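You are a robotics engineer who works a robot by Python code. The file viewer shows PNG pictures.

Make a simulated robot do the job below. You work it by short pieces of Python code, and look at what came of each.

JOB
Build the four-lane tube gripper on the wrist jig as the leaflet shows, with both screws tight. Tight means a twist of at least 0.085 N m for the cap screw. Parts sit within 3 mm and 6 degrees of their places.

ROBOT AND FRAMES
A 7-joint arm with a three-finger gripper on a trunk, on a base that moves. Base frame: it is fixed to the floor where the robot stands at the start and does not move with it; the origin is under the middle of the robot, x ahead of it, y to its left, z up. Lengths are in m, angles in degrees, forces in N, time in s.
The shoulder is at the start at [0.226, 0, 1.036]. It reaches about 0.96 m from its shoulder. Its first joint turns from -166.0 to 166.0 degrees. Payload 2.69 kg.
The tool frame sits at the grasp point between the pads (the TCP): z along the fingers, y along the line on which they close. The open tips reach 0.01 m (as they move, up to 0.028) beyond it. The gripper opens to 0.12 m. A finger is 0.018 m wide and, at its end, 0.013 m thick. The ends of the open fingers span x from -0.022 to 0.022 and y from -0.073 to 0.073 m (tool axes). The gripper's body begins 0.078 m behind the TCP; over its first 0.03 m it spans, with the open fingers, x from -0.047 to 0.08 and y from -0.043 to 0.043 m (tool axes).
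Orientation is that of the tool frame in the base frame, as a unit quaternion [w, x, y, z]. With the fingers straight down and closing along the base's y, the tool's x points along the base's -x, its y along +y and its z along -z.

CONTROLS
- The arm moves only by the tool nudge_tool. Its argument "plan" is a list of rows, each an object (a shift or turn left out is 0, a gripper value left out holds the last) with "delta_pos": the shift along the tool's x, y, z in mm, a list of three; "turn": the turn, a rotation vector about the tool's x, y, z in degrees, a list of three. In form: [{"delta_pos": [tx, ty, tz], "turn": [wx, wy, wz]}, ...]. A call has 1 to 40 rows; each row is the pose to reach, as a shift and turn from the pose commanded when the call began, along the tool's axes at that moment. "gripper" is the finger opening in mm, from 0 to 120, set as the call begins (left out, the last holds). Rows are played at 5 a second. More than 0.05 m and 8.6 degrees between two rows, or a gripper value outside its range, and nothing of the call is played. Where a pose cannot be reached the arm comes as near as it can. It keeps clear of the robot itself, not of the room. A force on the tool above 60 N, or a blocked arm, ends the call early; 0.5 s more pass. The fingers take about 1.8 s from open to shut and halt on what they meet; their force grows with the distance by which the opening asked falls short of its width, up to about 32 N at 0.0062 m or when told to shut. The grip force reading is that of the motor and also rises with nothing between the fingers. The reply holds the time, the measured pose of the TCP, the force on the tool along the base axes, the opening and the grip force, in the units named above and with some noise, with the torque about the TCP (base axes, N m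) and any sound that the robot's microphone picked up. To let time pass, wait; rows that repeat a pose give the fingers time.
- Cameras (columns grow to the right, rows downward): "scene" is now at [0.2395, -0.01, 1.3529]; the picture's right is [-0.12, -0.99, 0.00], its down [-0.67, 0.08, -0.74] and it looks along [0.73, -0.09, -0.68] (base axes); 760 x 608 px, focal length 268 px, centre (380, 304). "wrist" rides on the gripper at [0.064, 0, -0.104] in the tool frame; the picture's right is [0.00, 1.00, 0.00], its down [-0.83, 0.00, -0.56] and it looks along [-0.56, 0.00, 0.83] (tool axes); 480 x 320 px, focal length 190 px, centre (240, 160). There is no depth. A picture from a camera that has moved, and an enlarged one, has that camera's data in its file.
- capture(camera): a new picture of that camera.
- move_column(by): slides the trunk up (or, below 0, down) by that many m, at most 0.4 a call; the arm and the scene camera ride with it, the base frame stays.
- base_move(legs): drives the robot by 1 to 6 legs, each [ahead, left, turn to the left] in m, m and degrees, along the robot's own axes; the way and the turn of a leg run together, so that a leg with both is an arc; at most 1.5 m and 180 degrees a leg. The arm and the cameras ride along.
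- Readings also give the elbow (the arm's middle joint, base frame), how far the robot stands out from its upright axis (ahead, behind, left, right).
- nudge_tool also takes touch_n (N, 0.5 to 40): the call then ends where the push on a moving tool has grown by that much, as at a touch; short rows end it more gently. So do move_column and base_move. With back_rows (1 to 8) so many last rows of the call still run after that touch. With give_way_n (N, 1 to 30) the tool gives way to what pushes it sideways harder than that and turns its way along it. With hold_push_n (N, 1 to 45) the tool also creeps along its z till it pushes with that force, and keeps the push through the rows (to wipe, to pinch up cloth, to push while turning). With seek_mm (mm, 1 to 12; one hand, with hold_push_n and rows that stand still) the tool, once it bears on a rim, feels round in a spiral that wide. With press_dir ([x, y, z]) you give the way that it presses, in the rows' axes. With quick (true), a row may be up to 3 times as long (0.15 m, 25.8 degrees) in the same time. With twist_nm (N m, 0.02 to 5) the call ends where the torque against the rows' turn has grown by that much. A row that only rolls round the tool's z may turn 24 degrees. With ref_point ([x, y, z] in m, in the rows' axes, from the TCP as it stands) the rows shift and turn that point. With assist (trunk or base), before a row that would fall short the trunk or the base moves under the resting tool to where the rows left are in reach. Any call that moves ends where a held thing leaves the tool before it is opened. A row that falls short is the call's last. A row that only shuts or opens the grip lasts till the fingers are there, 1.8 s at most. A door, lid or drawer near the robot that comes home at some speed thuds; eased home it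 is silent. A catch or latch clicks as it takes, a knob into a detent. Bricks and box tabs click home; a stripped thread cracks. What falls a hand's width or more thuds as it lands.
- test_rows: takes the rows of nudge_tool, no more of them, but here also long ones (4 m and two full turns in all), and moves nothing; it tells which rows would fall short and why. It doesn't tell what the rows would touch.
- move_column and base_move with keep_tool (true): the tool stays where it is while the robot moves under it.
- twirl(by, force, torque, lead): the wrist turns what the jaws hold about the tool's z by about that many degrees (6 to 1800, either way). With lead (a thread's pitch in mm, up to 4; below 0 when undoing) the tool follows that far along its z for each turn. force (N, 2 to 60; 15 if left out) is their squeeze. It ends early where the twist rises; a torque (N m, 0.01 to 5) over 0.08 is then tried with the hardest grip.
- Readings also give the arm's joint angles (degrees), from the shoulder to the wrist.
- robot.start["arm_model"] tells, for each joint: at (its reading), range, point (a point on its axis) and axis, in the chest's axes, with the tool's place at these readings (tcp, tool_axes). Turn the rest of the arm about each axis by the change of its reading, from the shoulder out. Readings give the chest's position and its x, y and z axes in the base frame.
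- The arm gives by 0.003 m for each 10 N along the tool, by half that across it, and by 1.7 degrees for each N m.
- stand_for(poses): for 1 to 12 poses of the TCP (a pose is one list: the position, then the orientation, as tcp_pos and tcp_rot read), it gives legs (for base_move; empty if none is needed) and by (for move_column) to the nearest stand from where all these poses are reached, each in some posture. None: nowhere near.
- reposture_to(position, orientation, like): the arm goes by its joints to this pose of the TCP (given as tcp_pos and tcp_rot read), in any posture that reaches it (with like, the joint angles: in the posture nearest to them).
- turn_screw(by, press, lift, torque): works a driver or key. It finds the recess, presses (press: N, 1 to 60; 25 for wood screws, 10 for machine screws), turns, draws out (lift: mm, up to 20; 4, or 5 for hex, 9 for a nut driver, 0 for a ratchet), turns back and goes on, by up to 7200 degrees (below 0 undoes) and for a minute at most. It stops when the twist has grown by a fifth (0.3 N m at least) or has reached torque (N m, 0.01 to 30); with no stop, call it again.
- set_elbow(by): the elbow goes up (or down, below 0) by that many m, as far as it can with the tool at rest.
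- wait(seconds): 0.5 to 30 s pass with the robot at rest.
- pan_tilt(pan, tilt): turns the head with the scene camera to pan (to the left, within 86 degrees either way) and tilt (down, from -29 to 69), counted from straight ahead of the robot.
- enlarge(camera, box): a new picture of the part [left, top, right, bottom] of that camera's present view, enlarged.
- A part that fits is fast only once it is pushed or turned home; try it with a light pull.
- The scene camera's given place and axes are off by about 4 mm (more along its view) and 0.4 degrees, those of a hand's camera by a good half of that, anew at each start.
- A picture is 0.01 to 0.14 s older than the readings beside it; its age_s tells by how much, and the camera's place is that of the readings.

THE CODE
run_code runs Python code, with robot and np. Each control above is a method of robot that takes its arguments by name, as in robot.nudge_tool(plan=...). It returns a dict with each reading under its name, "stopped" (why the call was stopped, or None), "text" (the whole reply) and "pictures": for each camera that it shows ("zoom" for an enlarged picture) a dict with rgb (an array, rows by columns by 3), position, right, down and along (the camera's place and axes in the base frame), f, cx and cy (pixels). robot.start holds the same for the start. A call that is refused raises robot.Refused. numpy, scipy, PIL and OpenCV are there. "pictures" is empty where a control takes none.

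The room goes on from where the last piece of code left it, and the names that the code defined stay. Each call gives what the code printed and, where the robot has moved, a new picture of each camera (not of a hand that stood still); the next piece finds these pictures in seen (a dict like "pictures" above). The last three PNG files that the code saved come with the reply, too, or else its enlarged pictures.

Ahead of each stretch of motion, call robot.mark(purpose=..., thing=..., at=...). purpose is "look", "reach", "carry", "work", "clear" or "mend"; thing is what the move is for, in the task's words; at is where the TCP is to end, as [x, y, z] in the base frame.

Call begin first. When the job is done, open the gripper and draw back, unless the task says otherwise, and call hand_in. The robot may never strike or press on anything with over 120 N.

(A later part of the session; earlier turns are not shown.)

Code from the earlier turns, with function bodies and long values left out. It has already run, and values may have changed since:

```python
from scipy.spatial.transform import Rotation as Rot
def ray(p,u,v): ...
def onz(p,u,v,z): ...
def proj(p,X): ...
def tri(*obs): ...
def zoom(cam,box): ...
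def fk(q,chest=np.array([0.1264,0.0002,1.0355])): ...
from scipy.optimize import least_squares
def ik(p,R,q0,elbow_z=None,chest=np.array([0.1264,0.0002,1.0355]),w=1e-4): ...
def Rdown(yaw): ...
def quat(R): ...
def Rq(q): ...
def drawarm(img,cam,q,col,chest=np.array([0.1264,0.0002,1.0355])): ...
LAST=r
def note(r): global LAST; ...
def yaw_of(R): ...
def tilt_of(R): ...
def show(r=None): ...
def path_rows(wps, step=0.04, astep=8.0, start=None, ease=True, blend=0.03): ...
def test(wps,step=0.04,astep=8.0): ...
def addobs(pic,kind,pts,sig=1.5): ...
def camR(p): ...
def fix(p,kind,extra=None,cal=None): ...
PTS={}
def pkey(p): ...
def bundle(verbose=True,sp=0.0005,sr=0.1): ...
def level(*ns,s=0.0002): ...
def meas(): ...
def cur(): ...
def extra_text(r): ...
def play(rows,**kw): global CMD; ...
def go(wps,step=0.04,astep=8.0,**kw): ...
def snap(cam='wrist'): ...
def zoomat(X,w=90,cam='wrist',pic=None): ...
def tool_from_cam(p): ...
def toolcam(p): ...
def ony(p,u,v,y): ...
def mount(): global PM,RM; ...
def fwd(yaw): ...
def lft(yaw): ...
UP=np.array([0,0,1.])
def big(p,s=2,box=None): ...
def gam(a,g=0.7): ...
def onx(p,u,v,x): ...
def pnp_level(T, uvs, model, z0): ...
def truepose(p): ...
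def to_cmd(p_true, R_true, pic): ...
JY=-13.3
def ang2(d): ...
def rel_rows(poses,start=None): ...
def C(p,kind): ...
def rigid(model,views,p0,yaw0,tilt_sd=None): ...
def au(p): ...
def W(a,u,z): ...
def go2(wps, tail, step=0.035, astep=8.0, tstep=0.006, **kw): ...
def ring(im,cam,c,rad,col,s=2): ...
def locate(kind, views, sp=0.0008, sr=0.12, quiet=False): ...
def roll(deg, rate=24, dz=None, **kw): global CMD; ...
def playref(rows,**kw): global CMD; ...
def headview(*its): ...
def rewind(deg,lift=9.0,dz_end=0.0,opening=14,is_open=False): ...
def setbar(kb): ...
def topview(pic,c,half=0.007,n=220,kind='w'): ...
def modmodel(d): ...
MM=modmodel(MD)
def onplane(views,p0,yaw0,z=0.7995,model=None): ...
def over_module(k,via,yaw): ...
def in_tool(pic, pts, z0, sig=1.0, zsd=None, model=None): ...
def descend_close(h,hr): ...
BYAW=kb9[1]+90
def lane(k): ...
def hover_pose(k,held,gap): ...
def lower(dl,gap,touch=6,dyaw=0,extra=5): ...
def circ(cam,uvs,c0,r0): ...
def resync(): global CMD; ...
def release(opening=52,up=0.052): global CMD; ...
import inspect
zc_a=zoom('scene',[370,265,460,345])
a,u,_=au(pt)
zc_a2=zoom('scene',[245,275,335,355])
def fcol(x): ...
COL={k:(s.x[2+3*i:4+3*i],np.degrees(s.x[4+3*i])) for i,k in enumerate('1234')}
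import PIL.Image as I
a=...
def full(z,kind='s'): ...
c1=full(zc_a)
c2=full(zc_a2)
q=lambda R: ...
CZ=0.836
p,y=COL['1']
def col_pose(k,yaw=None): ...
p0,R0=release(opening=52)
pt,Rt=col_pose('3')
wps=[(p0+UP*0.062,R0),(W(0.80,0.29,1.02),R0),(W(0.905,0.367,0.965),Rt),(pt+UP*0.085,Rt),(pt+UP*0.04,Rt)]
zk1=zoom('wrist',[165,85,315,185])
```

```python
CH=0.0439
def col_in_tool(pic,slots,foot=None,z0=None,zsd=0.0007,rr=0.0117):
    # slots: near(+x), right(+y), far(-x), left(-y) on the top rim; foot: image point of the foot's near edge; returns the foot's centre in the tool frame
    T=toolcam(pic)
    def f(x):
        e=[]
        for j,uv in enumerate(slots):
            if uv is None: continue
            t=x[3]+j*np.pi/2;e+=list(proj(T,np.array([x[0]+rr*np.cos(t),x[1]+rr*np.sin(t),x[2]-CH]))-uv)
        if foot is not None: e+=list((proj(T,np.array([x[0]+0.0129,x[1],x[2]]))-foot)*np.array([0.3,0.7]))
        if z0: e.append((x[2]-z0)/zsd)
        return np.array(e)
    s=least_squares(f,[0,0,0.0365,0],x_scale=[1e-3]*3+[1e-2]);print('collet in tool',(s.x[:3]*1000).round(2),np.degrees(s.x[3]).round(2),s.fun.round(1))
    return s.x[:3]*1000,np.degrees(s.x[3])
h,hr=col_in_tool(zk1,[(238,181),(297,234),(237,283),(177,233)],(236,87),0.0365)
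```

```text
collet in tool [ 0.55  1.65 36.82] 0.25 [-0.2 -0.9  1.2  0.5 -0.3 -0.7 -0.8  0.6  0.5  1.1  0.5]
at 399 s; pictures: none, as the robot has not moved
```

```python
def col_close(h,hr):
    return play([dict(delta_pos=[round(h[0],2),round(h[1]-0.4,2),0])]*5,gripper=0)
r=col_close(h,hr)
zk2=zoom('wrist',[165,85,315,185])
```

```text
t 399.6 p [0.9892, 0.1522, 0.836] yaw 76.19 tilt [-0.11 -0.23] F [-0.5, -0.4, 1.0] T [0.03, 0.01, -0.01] open 0.0261 gf 32.0 q [-68.6, 95.6, 88.4, 103.4, 83.9, 90.1, 56.3] stopped None
['mean force: [0.12, -0.06, 0.1]']
   meas-cmd mm [-0.4  0.2 -0. ] deg [-0.23  0.11  0.2 ] chest z 1.029
at 400 s; pictures: scene, wrist, 579_zoom.png
```

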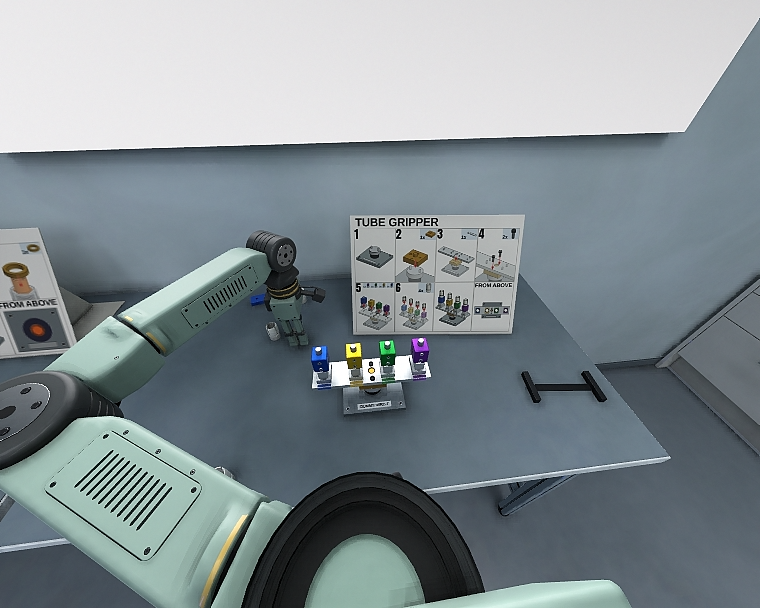

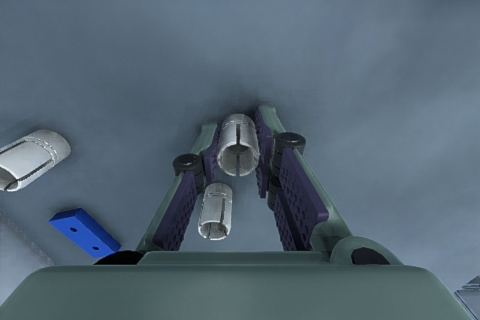

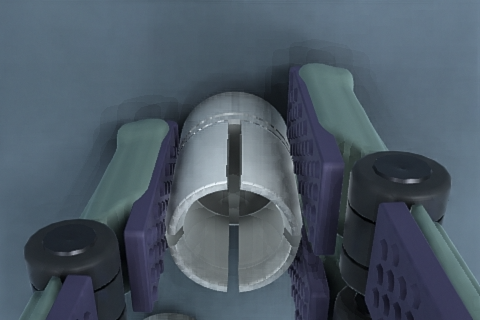

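```python
HC=col_in_tool(zk2,[(234,186),(293,239),(233,288),(173,238)],(233,92),0.0365)
zj5=zoom('scene',[305,330,440,420])
c=C(zj5,'s');RB=Rot.from_euler('z',BYAW,degrees=True).as_matrix()
print({n:proj(c,PTS[n]).round(1).tolist() for n in ('JsFL','JsFR','Lh','LBL','LFL','LBR','LFR')})
print({k:proj(c,lane(k)+MM['pin']).round(1).tolist() for k in 'BYGP'})
I.fromarray(big(zj5,2,(0,60,760,420))).save('a.png')
```

```text
collet in tool [-0.47  0.89 36.62] 0.38 [-0.3 -0.4  1.   0.7 -0.2 -1.1 -0.6  0.5  0.4  0.6  0.2]
{'JsFL': [241.3, 494.5], 'JsFR': [537.9, 462.4], 'Lh': [373.6, 278.9], 'LBL': [711.2, 313.2], 'LFL': [674.2, 185.2], 'LBR': [38.3, 383.3], 'LFR': [49.0, 245.8]}
{'B': [72.8, 161.1], 'Y': [270.2, 142.9], 'G': [463.4, 125.1], 'P': [652.7, 107.6]}
at 400 s; pictures: a.png
```

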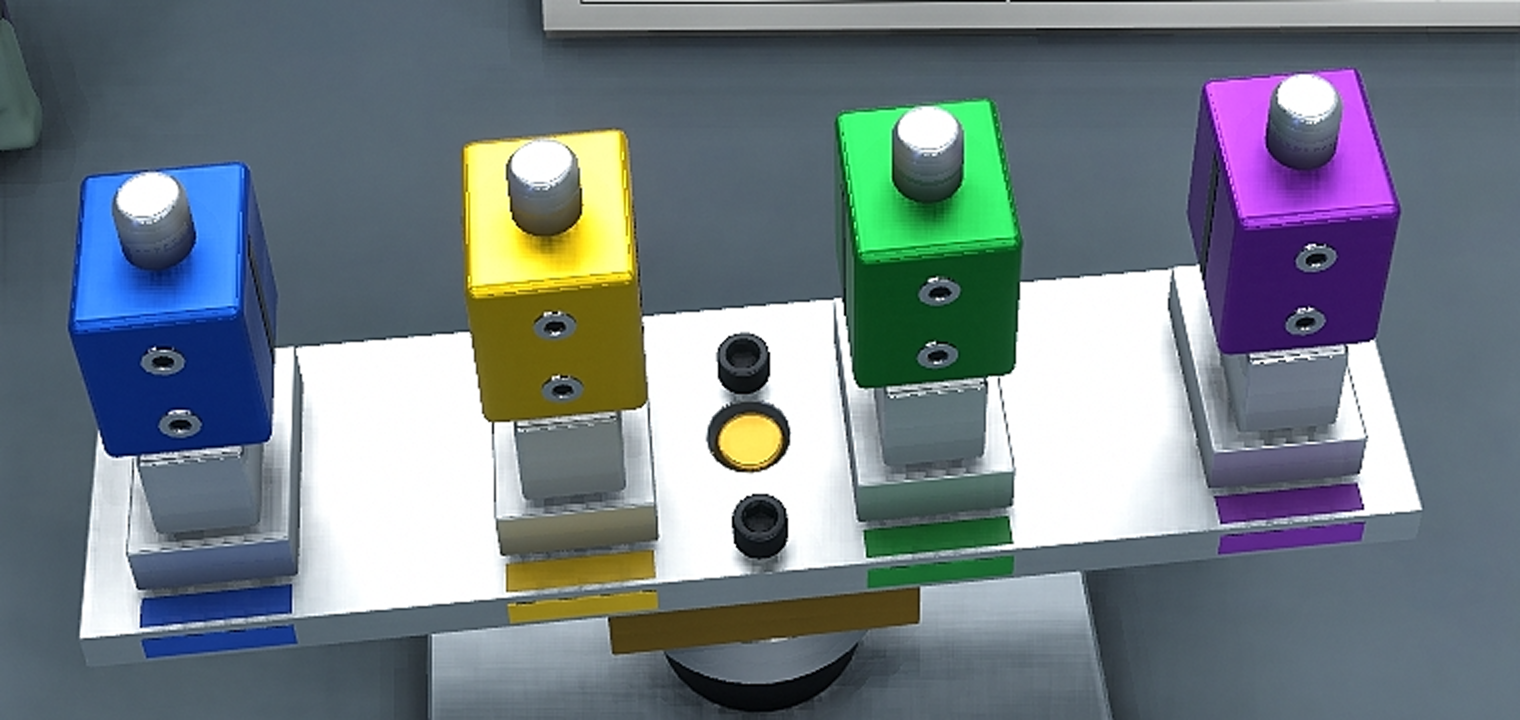

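```python
PIN={k:lane(k)+MM['pin'] for k in 'BYGP'}
PIN['B']=PIN['B']+fwd()*0.0006;PIN['P']=PIN['P']-fwd()*0.0004
def col_hover(k,held,gap=0.006):
    h,hr=held;Rt=Rdown(BYAW+90+hr);return PIN[k]+UP*gap-Rt@h/1000,Rt
resync();p0,R0=cur();print(p0)
pt,Rt=col_hover('P',HC);a,u,_=au(pt);print(pt)
robot.mark(purpose='carry',thing='collet',at=[float(x) for x in (pt-UP*0.018).round(4)])
wps=[(p0+UP*0.05,R0),(W(0.895,0.35,0.975),R0),(W(0.84,0.27,1.025),Rt),(W(a+0.008,u+0.03,1.03),Rt),(pt+UP*0.02,Rt)]
test(wps)
r=go2(wps,pt,step=0.035,tstep=0.005)
zk3=zoom('wrist',[165,70,315,170])
zs3=zoom('scene',[385,305,460,375])
```

```text
Traceback (most recent call last):
  File "code157", line 2, in <module>
    PIN['B']=PIN['B']+fwd()*0.0006;PIN['P']=PIN['P']-fwd()*0.0004
                      ~~~^^
TypeError: fwd() missing 1 required positional argument: 'yaw'
at 400 s; pictures: none, as the robot has not moved
```

```python
PIN={k:lane(k)+MM['pin'] for k in 'BYGP'}
PIN['B']=PIN['B']+fwd(JY)*0.0006;PIN['P']=PIN['P']-fwd(JY)*0.0004
def col_hover(k,held,gap=0.006):
    h,hr=held;Rt=Rdown(BYAW+90+hr);return PIN[k]+UP*gap-Rt@h/1000,Rt
resync();p0,R0=cur();print(p0,fwd(JY))
pt,Rt=col_hover('P',HC);a,u,_=au(pt);print(pt,a,u)
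assert abs(a-0.767)<0.004 and abs(u-0.109)<0.004 and abs(pt[2]-1.0014)<0.002
a,u=pt@fwd(JY),pt@lft(JY)
robot.mark(purpose='carry',thing='collet',at=[float(x) for x in (pt-UP*0.018).round(4)])
wps=[(p0+UP*0.05,R0),(W(0.895,0.35,0.975),R0),(W(0.84,0.27,1.025),Rt),(W(a+0.008,u+0.03,1.03),Rt),(pt+UP*0.02,Rt)]
test(wps)
r=go2(wps,pt,step=0.035,tstep=0.005)
zk3=zoom('wrist',[165,70,315,170])
zs3=zoom('scene',[385,305,460,375])
```

```text
[0.9903 0.1532 0.8354] [ 0.9732 -0.23    0.    ]
[ 0.7718 -0.0703  1.0015] 0.767 0.109
12 every row is in reach
t 403.9 p [0.7703, -0.0715, 1.0011] yaw 77.09 tilt [0.02 0.16] F [-0.5, 0.4, 0.1] T [0.06, 0.02, 0.0] open 0.0261 gf 31.5 q [-47.7, 110.7, 64.4, 124.7, 58.3, 97.7, 6.4] stopped None
   meas-cmd mm [-1.5 -1.2 -0.3] deg [ 0.16 -0.02 -0.18] chest z 1.0293
at 404 s; pictures: scene, wrist, 585_zoom.png, 586_zoom.png
```

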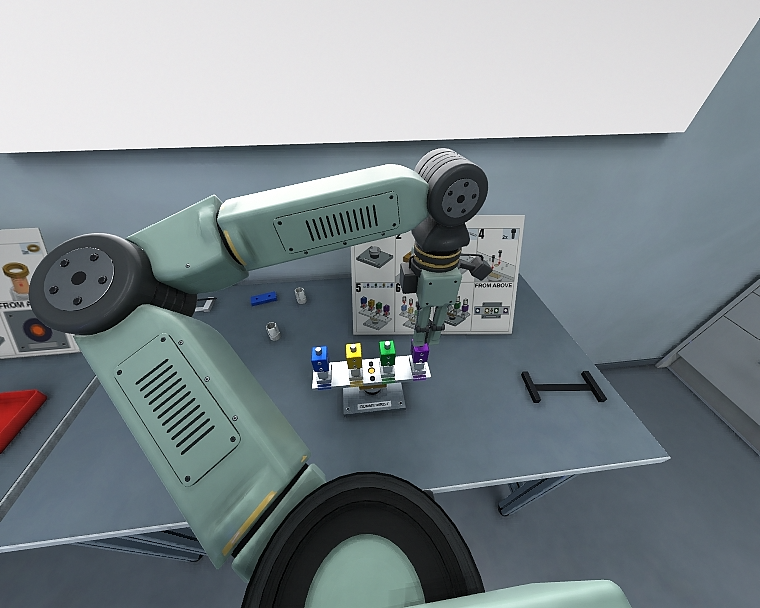

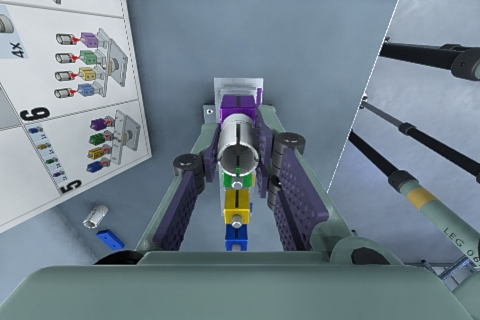

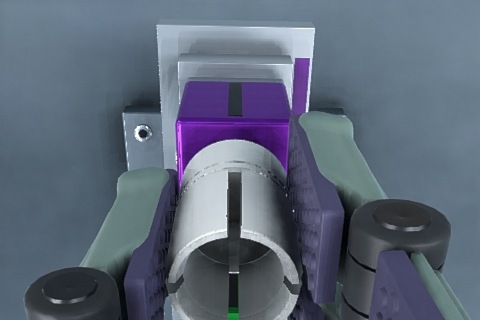

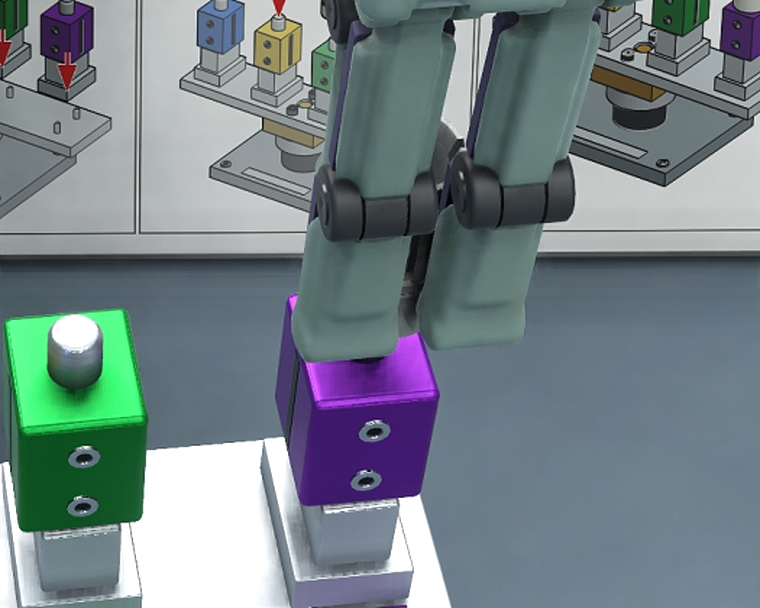

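```python
def pin_off(pic,pts,held,z0=None):
    z0=z0 or (0.5*(meas()[0][2]+truepose(pic)[0][2])-0.8753)
    h,hr=in_tool(pic,pts,z0,zsd=0.0005)
    d=h-held[0];print('pin - collet, tool mm',d[:2].round(2),'gap',round(h[2]-83.5-held[0][2],1),'yaw',round(hr-held[1],2))
    return d
d=pin_off(zk3,dict(tBR=(177,121),tFR=(291,122),bBR=(185,82),bFR=(284,83),pBR=(178,62),pFR=(293,63),fBR=(180,55),fFR=(292,55)),HC)
print(truepose(zk3)[0],cur()[0])
I.fromarray(big(zk3,3,(120,0,360,220))).save('a.png')
```

```text
in tool [ -1.77   0.76 124.81] 0.0 2.8
pin - collet, tool mm [-1.3  -0.12] gap 4.7 yaw -0.38
[ 0.7705 -0.0713  0.9998] [ 0.7718 -0.0703  1.0014]
at 404 s; pictures: a.png
```

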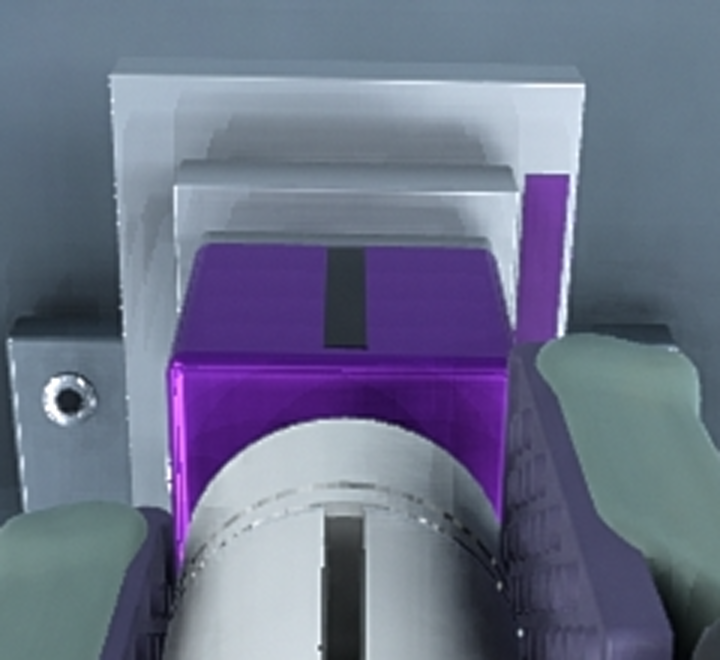

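```python
p0,R0=cur();dl=R0@np.array([d[0],d[1],0])/1000*0.8
robot.mark(purpose='work',thing='collet',at=[float(x) for x in (p0+dl-UP*0.0185).round(4)])
r=lower(dl,0.0185,touch=12,extra=10)
zk4=zoom('wrist',[165,70,315,170])
zs4=zoom('scene',[385,305,460,375])
```

```text
t 407.1 p [0.7692, -0.0716, 0.9824] yaw 77.09 tilt [ 0.16 -0.02] F [0.1, -1.2, 3.6] T [-0.08, 0.0, 0.04] open 0.0261 gf 32.4 q [-48.0, 109.4, 66.2, 126.7, 60.3, 96.1, 6.0] stopped stopped in row 14: the force on the tool changed by as much as was asked; the commanded pose now lies on the row's line, as far along as the tool got
['heard: snap', "stopped in row 14: the force on the tool changed by as much as was asked; the commanded pose now lies on the row's line, as far along as the tool got"]
   meas-cmd mm [-2.9 -2.3  9.1] deg [-0.02 -0.16 -0.18] chest z 1.0293
true [ 0.7719 -0.0704  0.9815]
at 407 s; pictures: scene, wrist, 590_zoom.png, 591_zoom.png
```

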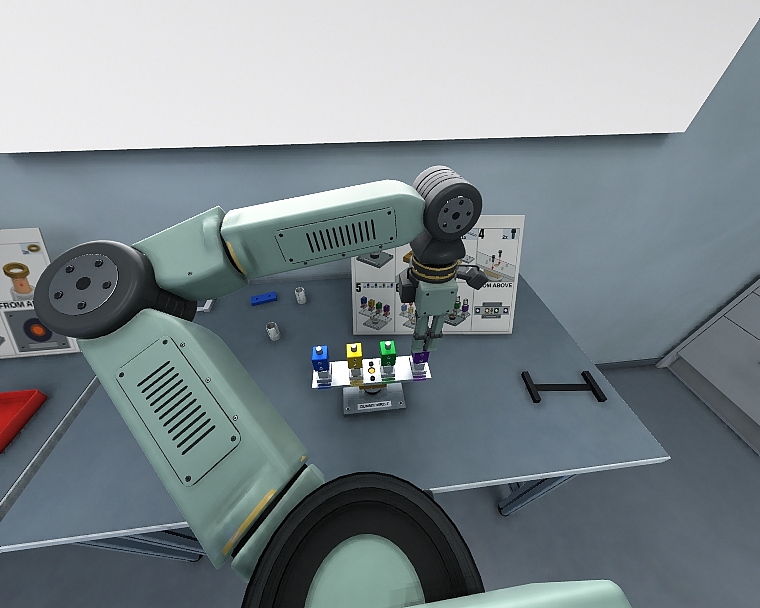

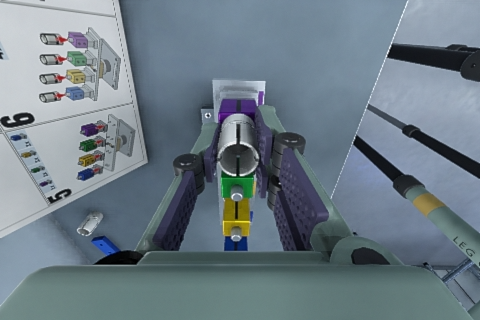

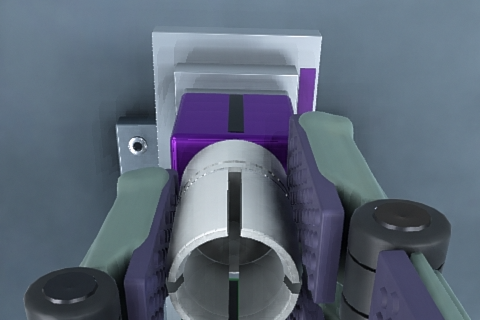

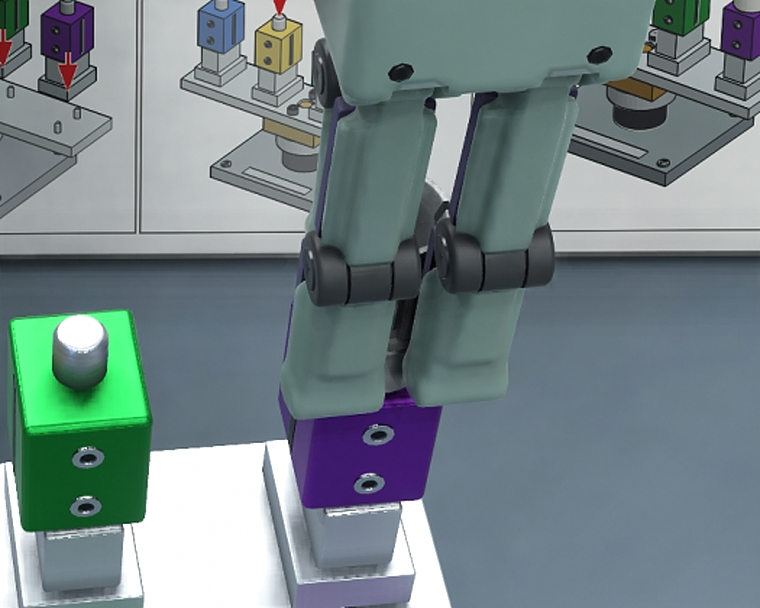

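```python
robot.mark(purpose='clear',thing='collet',at=[0.7718,-0.0703,1.035])
p0,R0=release(opening=50)
pt,Rt=col_pose('2')
robot.mark(purpose='reach',thing='collet',at=[float(x) for x in pt.round(4)])
wps=[(p0+UP*0.052,R0),(W(0.80,0.19,1.04),Rdown(73)),(W(0.87,0.33,1.0),Rdown(58)),(W(0.935,0.43,0.94),Rt),(pt+UP*0.07,Rt),(pt+UP*0.04,Rt)]
test(wps)
r=go2(wps,pt,step=0.042,tstep=0.009)
zk1=zoom('wrist',[165,85,315,185])
zs5=zoom('scene',[305,310,440,420])
```

```text
t 407.9 p [0.7702, -0.0714, 0.9817] yaw 76.93 tilt [0.09 0.07] F [0.3, 0.2, 0.3] T [-0.01, -0.04, 0.0] open 0.0501 gf 0.3 q [-48.2, 109.3, 66.3, 126.8, 60.4, 96.0, 6.1] stopped None
['mean force: [0.09, -0.18, 1.08]']
   meas-cmd mm [-1.9 -2.1  0.2] deg [ 0.07 -0.09 -0.34] chest z 1.0293
14 every row is in reach
t 411.9 p [1.0225, 0.2126, 0.8374] yaw 44.77 tilt [0.21 0.09] F [0.2, 0.0, 0.1] T [-0.04, -0.03, 0.01] open 0.0501 gf 0.1 q [-70.0, 93.1, 86.6, 94.5, 86.9, 93.1, 98.0] stopped None
   meas-cmd mm [-2.7 -2.3  1.4] deg [ 0.09 -0.21 -0.07] chest z 1.0293
at 412 s; pictures: scene, wrist, 597_zoom.png, 598_zoom.png
```

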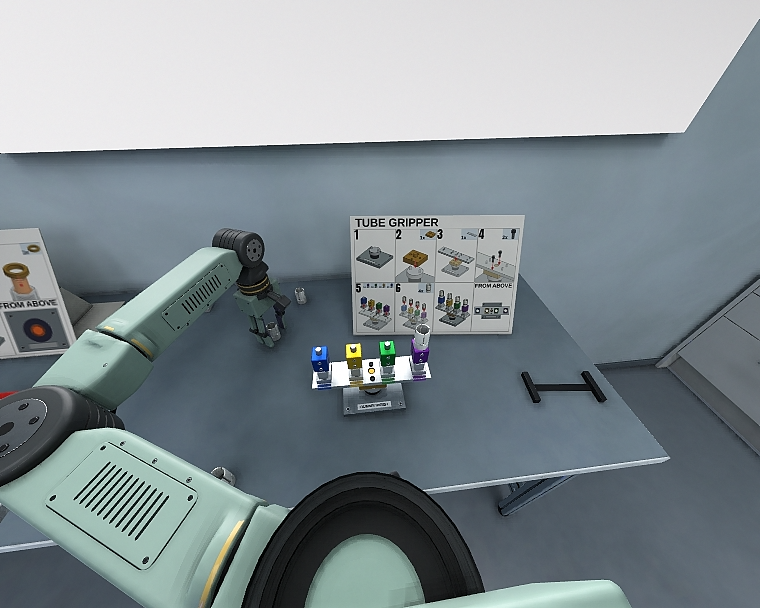

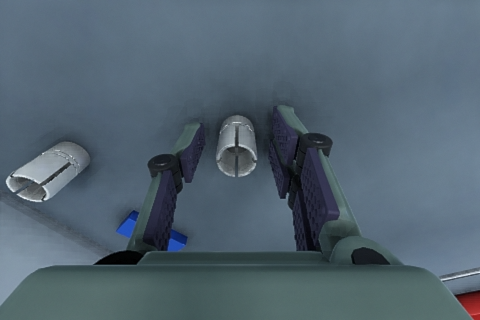

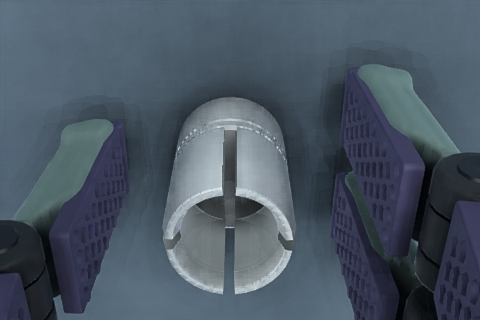

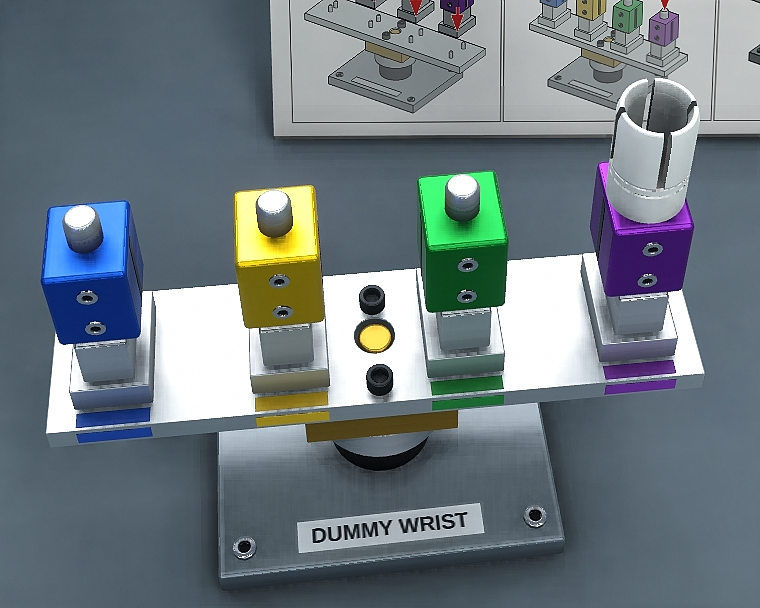

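```python
h,hr=col_in_tool(zk1,[(229,193),(288,244),(229,289),(170,242)],(230,97),0.0375)
assert abs(h[0])<3.5 and abs(h[1])<3.5
r=col_close(h,hr)
zk2=zoom('wrist',[165,85,315,185])
```

```text
collet in tool [-2.49  0.04 38.13] 0.47 [ 0.3 -1.9  0.5 -0.1 -0.3  1.  -0.7  0.6  0.3  1.1  0.9]
t 413.0 p [1.0253, 0.2156, 0.8394] yaw 44.77 tilt [0.21 0.09] F [0.4, 0.1, 0.9] T [-0.02, 0.0, 0.01] open 0.0265 gf 31.5 q [-69.7, 93.2, 86.6, 93.6, 86.8, 93.2, 98.5] stopped None
['mean force: [0.09, -0.03, 0.34]']
   meas-cmd mm [-1.9 -0.8  3.4] deg [ 0.09 -0.21 -0.07] chest z 1.0293
at 413 s; pictures: scene, wrist, 601_zoom.png
```

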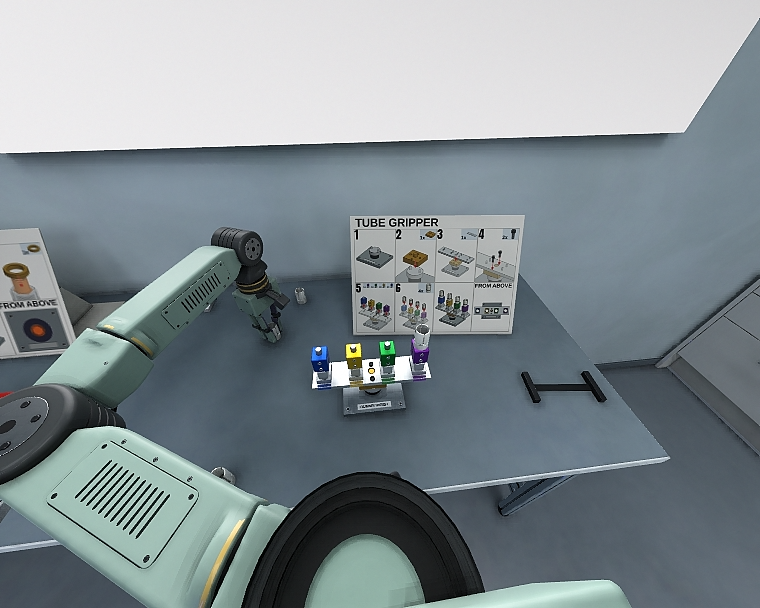

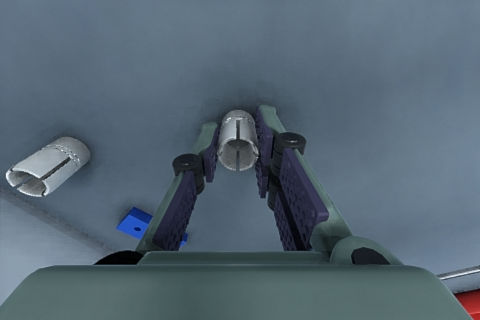

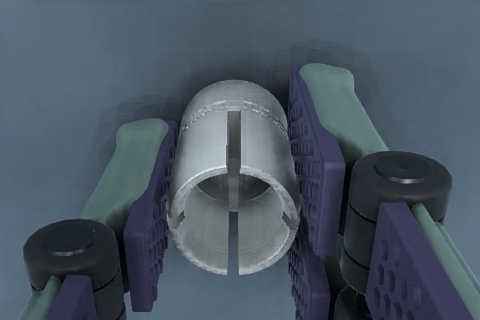

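```python
HC=col_in_tool(zk2,[(234,171),(291,221),(233,270),(174,220)],(233,80),0.039,zsd=0.001)
resync();p0,R0=cur();print(p0)
pt,Rt=col_hover('G',HC);print(pt)
a,u=pt@fwd(JY),pt@lft(JY)
assert abs(a-0.767)<0.004 and abs(u-0.172)<0.004 and abs(pt[2]-1.002)<0.004
robot.mark(purpose='carry',thing='collet',at=[float(x) for x in (pt-UP*0.018).round(4)])
wps=[(p0+UP*0.05,R0),(W(0.905,0.40,0.97),Rdown(55)),(W(0.84,0.31,1.025),Rdown(68)),(W(a+0.012,u+0.03,1.032),Rt),(pt+UP*0.02,Rt)]
test(wps)
r=go2(wps,pt,step=0.035,tstep=0.005)
zk3=zoom('wrist',[165,70,315,170])
```

```text
collet in tool [ 0.94  0.81 40.6 ] 0.41 [-0.5 -2.5  1.5  1.4 -0.4 -0.4 -0.6  1.2  0.4  1.1  1.6]
[1.0254 0.2156 0.8387]
[ 0.7867 -0.0077  1.0054]
12 every row is in reach
t 417.1 p [0.7855, -0.0064, 1.0046] yaw 77.09 tilt [ 0.07 -0.09] F [0.6, -0.1, -0.4] T [0.01, -0.01, -0.01] open 0.0265 gf 32.0 q [-62.3, 113.3, 62.9, 126.9, 55.3, 95.6, 18.3] stopped None
   meas-cmd mm [-1.2  1.3 -0.8] deg [-0.09 -0.07 -0.21] chest z 1.0275
at 417 s; pictures: scene, wrist, 606_zoom.png
```

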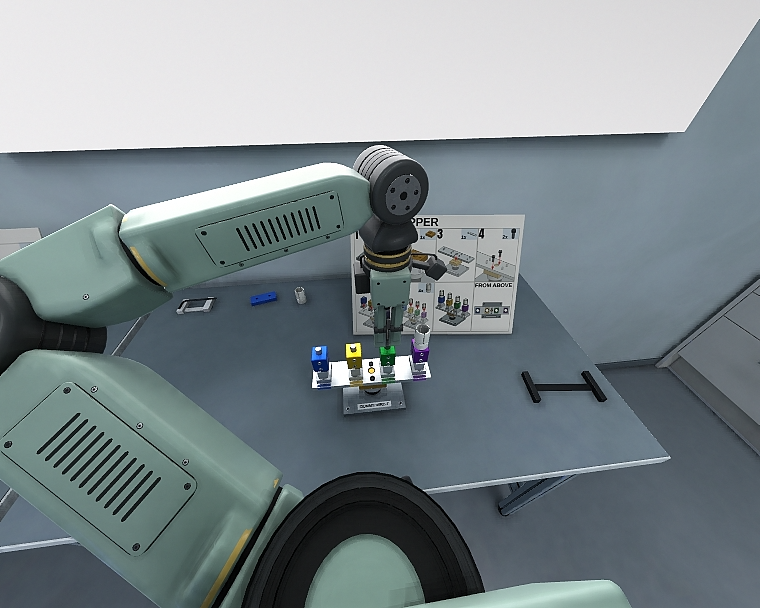

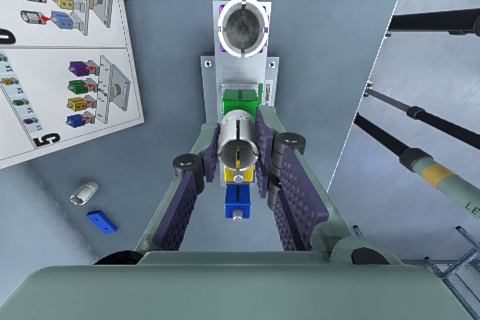

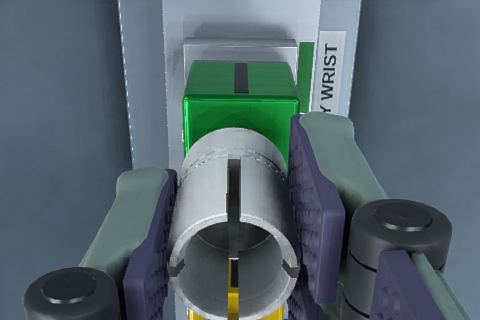

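```python
d=pin_off(zk3,dict(tBR=(184,97),tFR=(299,98),bBR=(190,61),bFR=(290,62),pBR=(183,44),pFR=(298,45),fBR=(185,38),fFR=(297,38)),HC)
print(truepose(zk3)[0],cur()[0])
assert abs(d[0])<3 and abs(d[1])<3
p0,R0=cur();dl=R0@np.array([d[0],d[1],0])/1000*0.8;print(dl)
robot.mark(purpose='work',thing='collet',at=[float(x) for x in (p0+dl-UP*0.0185).round(4)])
r=lower(dl,0.0185,touch=12,extra=10)
zk4=zoom('wrist',[165,70,315,170])
```

```text
in tool [  3.31   2.66 128.97] -0.0 2.7
pin - collet, tool mm [2.37 1.85] gap 4.9 yaw -0.41
[ 0.7887 -0.0063  1.0051] [ 0.7867 -0.0077  1.0054]
[-0.0019 -0.0015  0.    ]
t 420.3 p [0.7849, -0.0086, 0.9879] yaw 77.09 tilt [ 0.14 -0.18] F [1.1, 1.2, 0.7] T [-0.07, -0.06, 0.01] open 0.0265 gf 32.3 q [-62.1, 112.4, 64.9, 129.0, 57.1, 93.6, 17.2] stopped stopped in row 14: the force on the tool changed by as much as was asked; the commanded pose now lies on the row's line, as far along as the tool got
['heard: snap', "stopped in row 14: the force on the tool changed by as much as was asked; the commanded pose now lies on the row's line, as far along as the tool got"]
   meas-cmd mm [ 0.   0.6 10.6] deg [-0.18 -0.14 -0.21] chest z 1.0273
true [ 0.7864 -0.0089  0.9862]
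at 420 s; pictures: scene, wrist, 610_zoom.png
```

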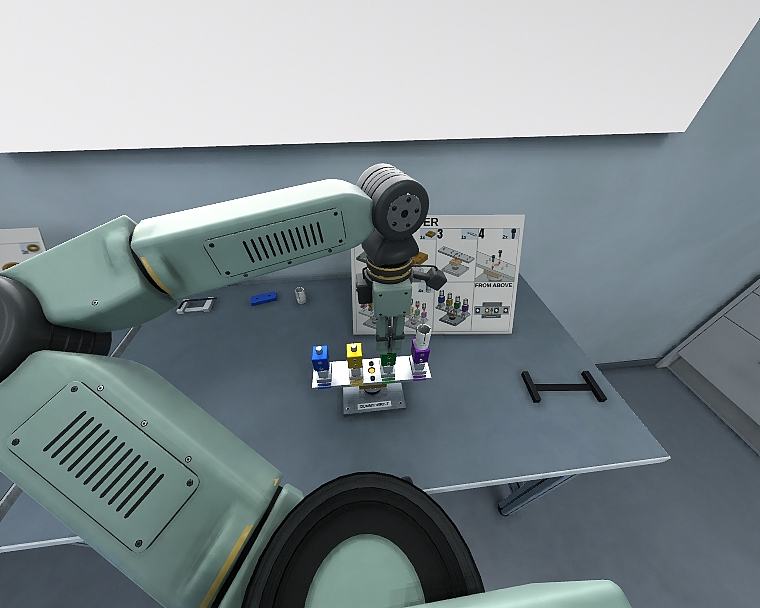

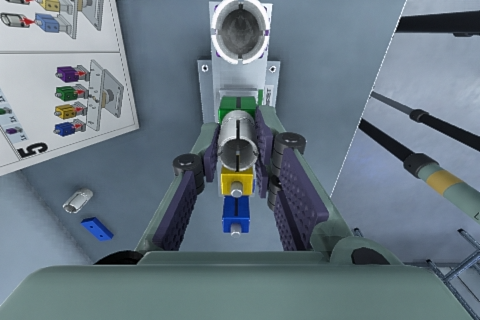

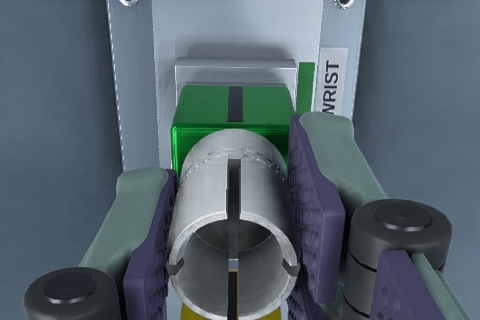

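```python
robot.mark(purpose='clear',thing='collet',at=[0.786,-0.008,1.038])
p0,R0=release(opening=50)
pt,Rt=col_pose('1')
robot.mark(purpose='reach',thing='collet',at=[float(x) for x in pt.round(4)])
wps=[(p0+UP*0.05,R0),(W(0.805,0.25,1.04),Rdown(74)),(W(0.90,0.375,0.99),Rdown(68)),(W(1.04,0.395,0.925),Rt),(pt+UP*0.062,Rt),(pt+UP*0.04,Rt)]
test(wps)
r=go2(wps,pt,step=0.04,tstep=0.009)
zk1=zoom('wrist',[165,85,315,185])
zs5=zoom('scene',[305,310,440,420])
```

```text
t 421.1 p [0.7849, -0.0087, 0.9879] yaw 77.09 tilt [ 0.14 -0.18] F [0.1, 0.0, -0.1] T [-0.01, -0.01, 0.0] open 0.0506 gf 0.0 q [-62.1, 112.3, 64.9, 129.0, 57.1, 93.6, 17.2] stopped None
['mean force: [0.41, 0.24, 0.13]']
   meas-cmd mm [0.  0.5 1.7] deg [-0.18 -0.14 -0.21] chest z 1.0275
15 every row is in reach
t 425.7 p [1.1433, 0.1286, 0.8339] yaw 64.68 tilt [-0.06  0.1 ] F [-0.2, 0.0, -0.1] T [-0.03, -0.04, 0.01] open 0.0506 gf 0.0 q [-44.4, 95.3, 91.7, 61.6, 84.6, 91.1, 85.5] stopped None
   meas-cmd mm [-0.5 -0.7 -2.1] deg [ 0.1   0.06 -0.17] chest z 1.0282
at 426 s; pictures: scene, wrist, 616_zoom.png, 617_zoom.png
```

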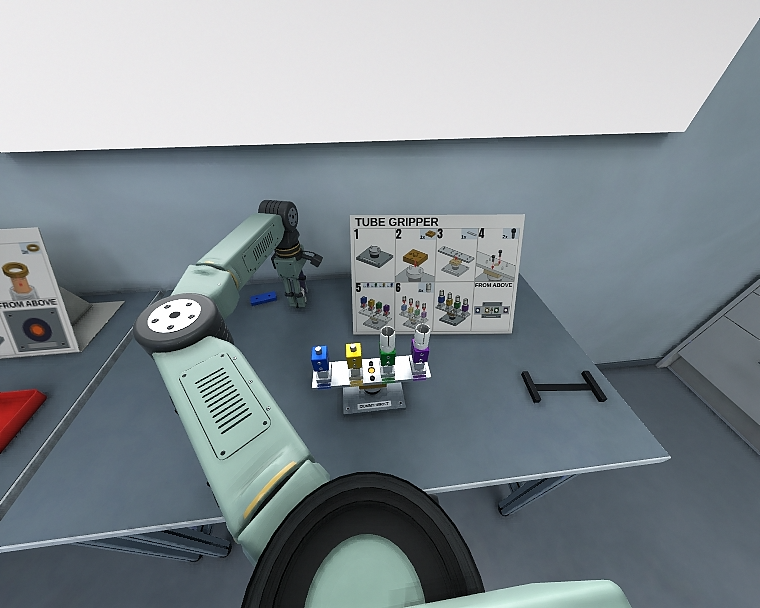

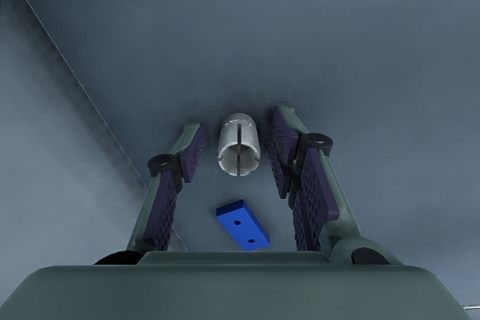

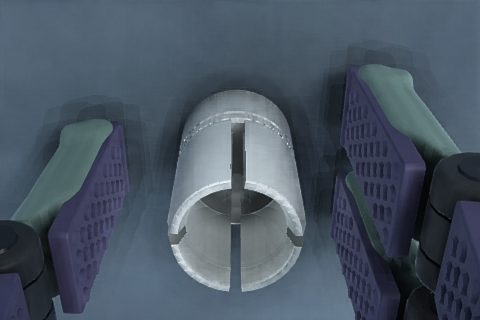

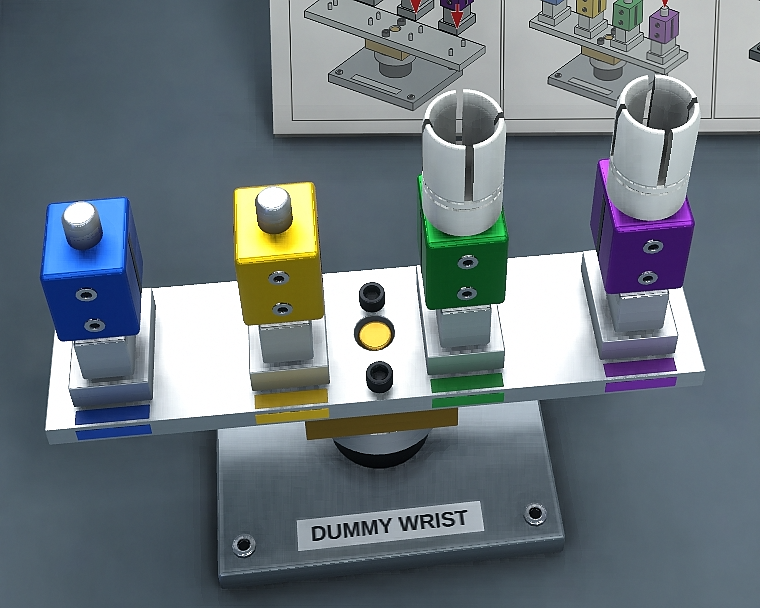

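```python
h,hr=col_in_tool(zk1,[(238,185),(297,240),(236,287),(175,238)],(237,90),0.0352,zsd=0.001)
assert abs(h[0])<3.5 and abs(h[1])<3.5
r=col_close(h,hr)
zk2=zoom('wrist',[165,85,315,185])
```

```text
collet in tool [ 0.35  1.51 35.46] 0.79 [-0.3 -0.4  1.  -0.2 -0.5  0.3 -0.1 -0.1  0.   0.9  0.3]
t 426.8 p [1.1429, 0.1286, 0.8338] yaw 64.68 tilt [-0.06  0.1 ] F [-0.7, -0.1, -0.1] T [0.01, 0.01, -0.01] open 0.0262 gf 31.7 q [-44.5, 95.3, 91.7, 61.8, 84.6, 91.1, 85.4] stopped None
['mean force: [0.08, -0.2, 0.06]']
   meas-cmd mm [ 0.3 -0.9 -2.2] deg [ 0.1   0.06 -0.17] chest z 1.0281
at 427 s; pictures: scene, wrist, 620_zoom.png
```

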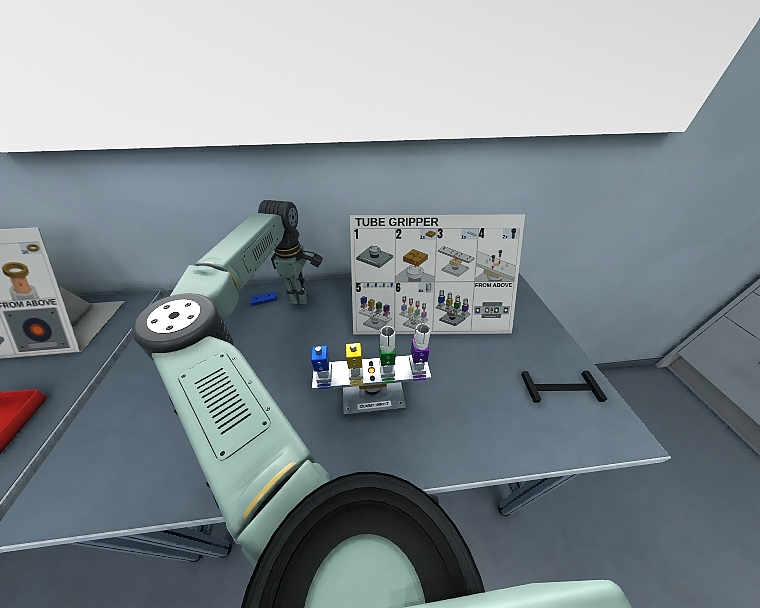

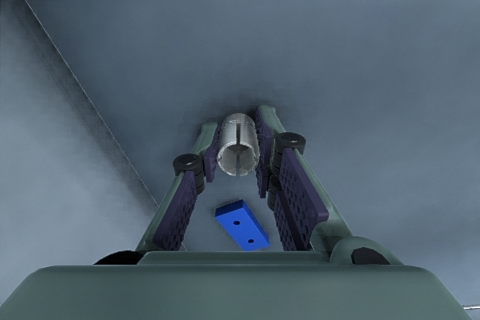

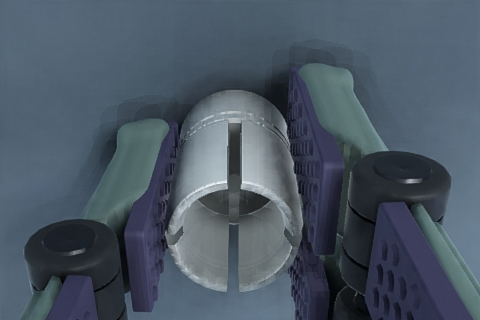

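```python
HC=col_in_tool(zk2,[(235,185),(294,239),(233,287),(173,237)],(233,90),0.0352,zsd=0.001)
resync();p0,R0=cur();print(p0)
pt,Rt=col_hover('Y',HC);print(pt)
a,u=pt@fwd(JY),pt@lft(JY)
assert abs(a-0.767)<0.004 and abs(u-0.235)<0.004 and abs(pt[2]-1.002)<0.004
robot.mark(purpose='carry',thing='collet',at=[float(x) for x in (pt-UP*0.018).round(4)])
wps=[(p0+UP*0.035,R0),(W(1.03,0.393,0.925),R0),(W(0.90,0.37,1.0),Rdown(70)),(W(0.83,0.30,1.028),Rdown(75)),(W(a+0.018,u+0.018,1.03),Rt),(pt+UP*0.02,Rt)]
test(wps)
r=go2(wps,pt,step=0.035,tstep=0.005)
zk3=zoom('wrist',[165,70,315,170])
```

```text
collet in tool [ 0.23  0.98 35.81] 0.87 [-0.2 -0.7  1.   0.4 -0.2 -0.4 -0.7  0.3  0.5  0.9  0.6]
[1.1435 0.129  0.8335]
[0.801  0.053  1.0006]
13 every row is in reach
t 430.9 p [0.8013, 0.053, 1.0026] yaw 77.82 tilt [ 0.04 -0.41] F [0.6, -0.5, -0.3] T [0.0, -0.01, 0.0] open 0.0262 gf 31.9 q [-73.6, 112.1, 62.2, 128.1, 55.5, 95.7, 27.7] stopped None
   meas-cmd mm [0.3 0.  2. ] deg [-0.41 -0.04  0.07] chest z 1.0293
at 431 s; pictures: scene, wrist, 625_zoom.png
```

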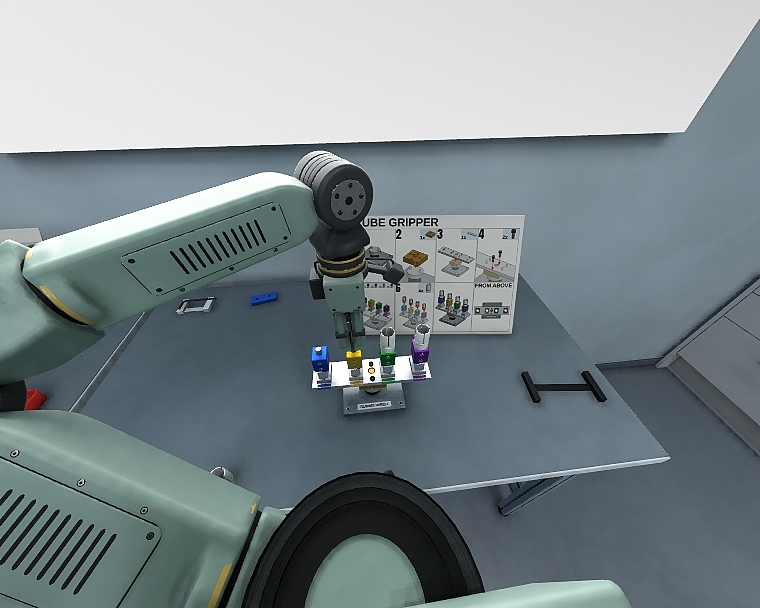

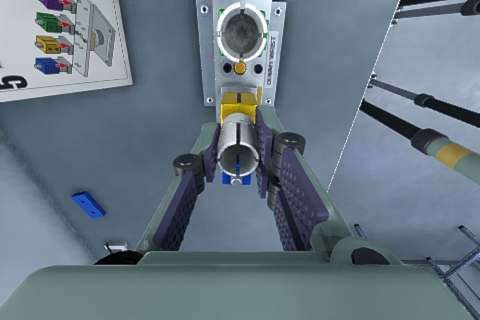

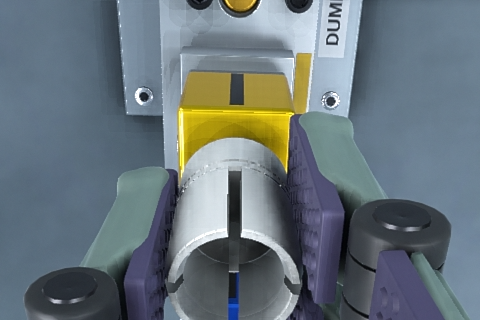

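```python
d=pin_off(zk3,dict(tBR=(179,109),tFR=(293,112),bBR=(187,71),bFR=(286,73),pBR=(180,54),pFR=(295,57),fBR=(182,47),fFR=(293,49)),HC)
print(truepose(zk3)[0],cur()[0])
assert abs(d[0])<3 and abs(d[1])<3
p0,R0=cur();dl=R0@np.array([d[0],d[1],0])/1000*0.8;print(dl)
robot.mark(purpose='work',thing='collet',at=[float(x) for x in (p0+dl-UP*0.0185).round(4)])
r=lower(dl,0.0195,touch=12,extra=10)
zk4=zoom('wrist',[165,70,315,170])
p,y=COL['4']
for yw in (y+90,y+180):
    pt,Rt=col_pose('4',yw);p0,R0=cur()
    test([(p0+UP*0.05,R0),(W(0.73,0.33,1.03),Rdown((77+yw)/2)),(W(0.64,0.45,0.96),Rt),(pt+UP*0.07,Rt),(pt,Rt)])
```

```text
in tool [  0.28   1.1  127.13] 0.99 2.7
pin - collet, tool mm [0.05 0.12] gap 7.8 yaw 0.12
[0.8019 0.0528 1.0028] [0.801  0.053  1.0006]
[-0.0001 -0.     -0.    ]
t 434.4 p [0.8004, 0.0524, 0.9815] yaw 77.66 tilt [-0.03 -0.32] F [-2.2, 0.5, 0.2] T [0.07, 0.07, -0.03] open 0.0262 gf 32.0 q [-73.4, 110.9, 64.8, 130.0, 57.9, 94.0, 27.3] stopped stopped in row 15: the force on the tool changed by as much as was asked; the commanded pose now lies on the row's line, as far along as the tool got
['heard: snap', "stopped in row 15: the force on the tool changed by as much as was asked; the commanded pose now lies on the row's line, as far along as the tool got"]
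   meas-cmd mm [-0.5 -0.5  9. ] deg [-0.32  0.03 -0.09] chest z 1.0293
true [0.8014 0.0532 0.9829]
13 would fall short: row 12, 13 (row 12: the arm would meet the robot's body; short by 0.015 m and 0.0 degrees; another posture of the arm reaches the last pose; with assist the robot looks for a place from which the rows are in reach)
15 would fall short: row 13, 14, 15 (row 13: the arm would meet the robot's body; short by 0.024 m and 0.0 degrees; another posture of the arm reaches the last pose; with assist the robot looks for a place from which the rows are in reach)
at 434 s; pictures: scene, wrist, 629_zoom.png
```

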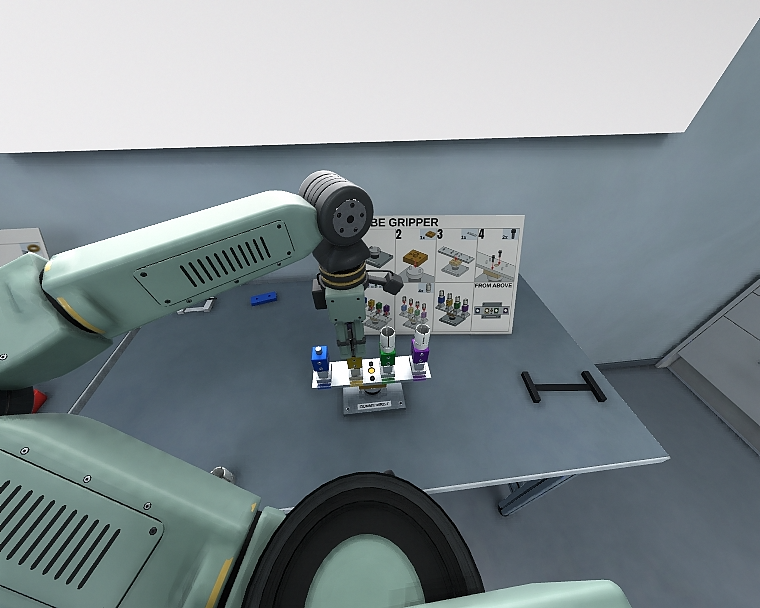

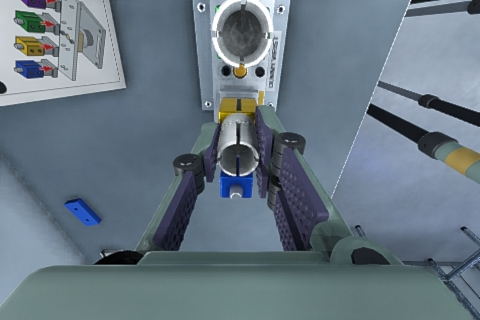

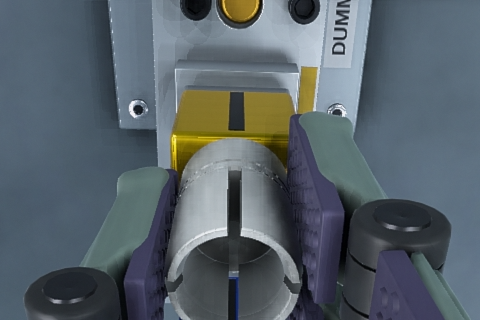

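```python
hd=fwd(-12.6);p,y=COL['4'];p0,R0=cur()
for b in (0.06,0.10,0.13):
    pt,Rt=col_pose('4');S=hd*b
    pB,RBt=col_hover('B',HC)
    print(b,end=' ')
    test([(p0+UP*0.055,R0),(W(0.64,0.36,1.01)+S,Rdown(66)),(pt+UP*0.11+S,Rt),(pt+S,Rt),(pt+UP*0.06+S,Rt),(W(0.70,0.38,1.02)+S,Rdown(70)),(pB+UP*0.02+S,RBt),(pB-UP*0.03+S,RBt)])
```

```text
0.06 22 every row is in reach
0.1 22 every row is in reach
0.13 22 every row is in reach
at 434 s; pictures: scene, wrist
```

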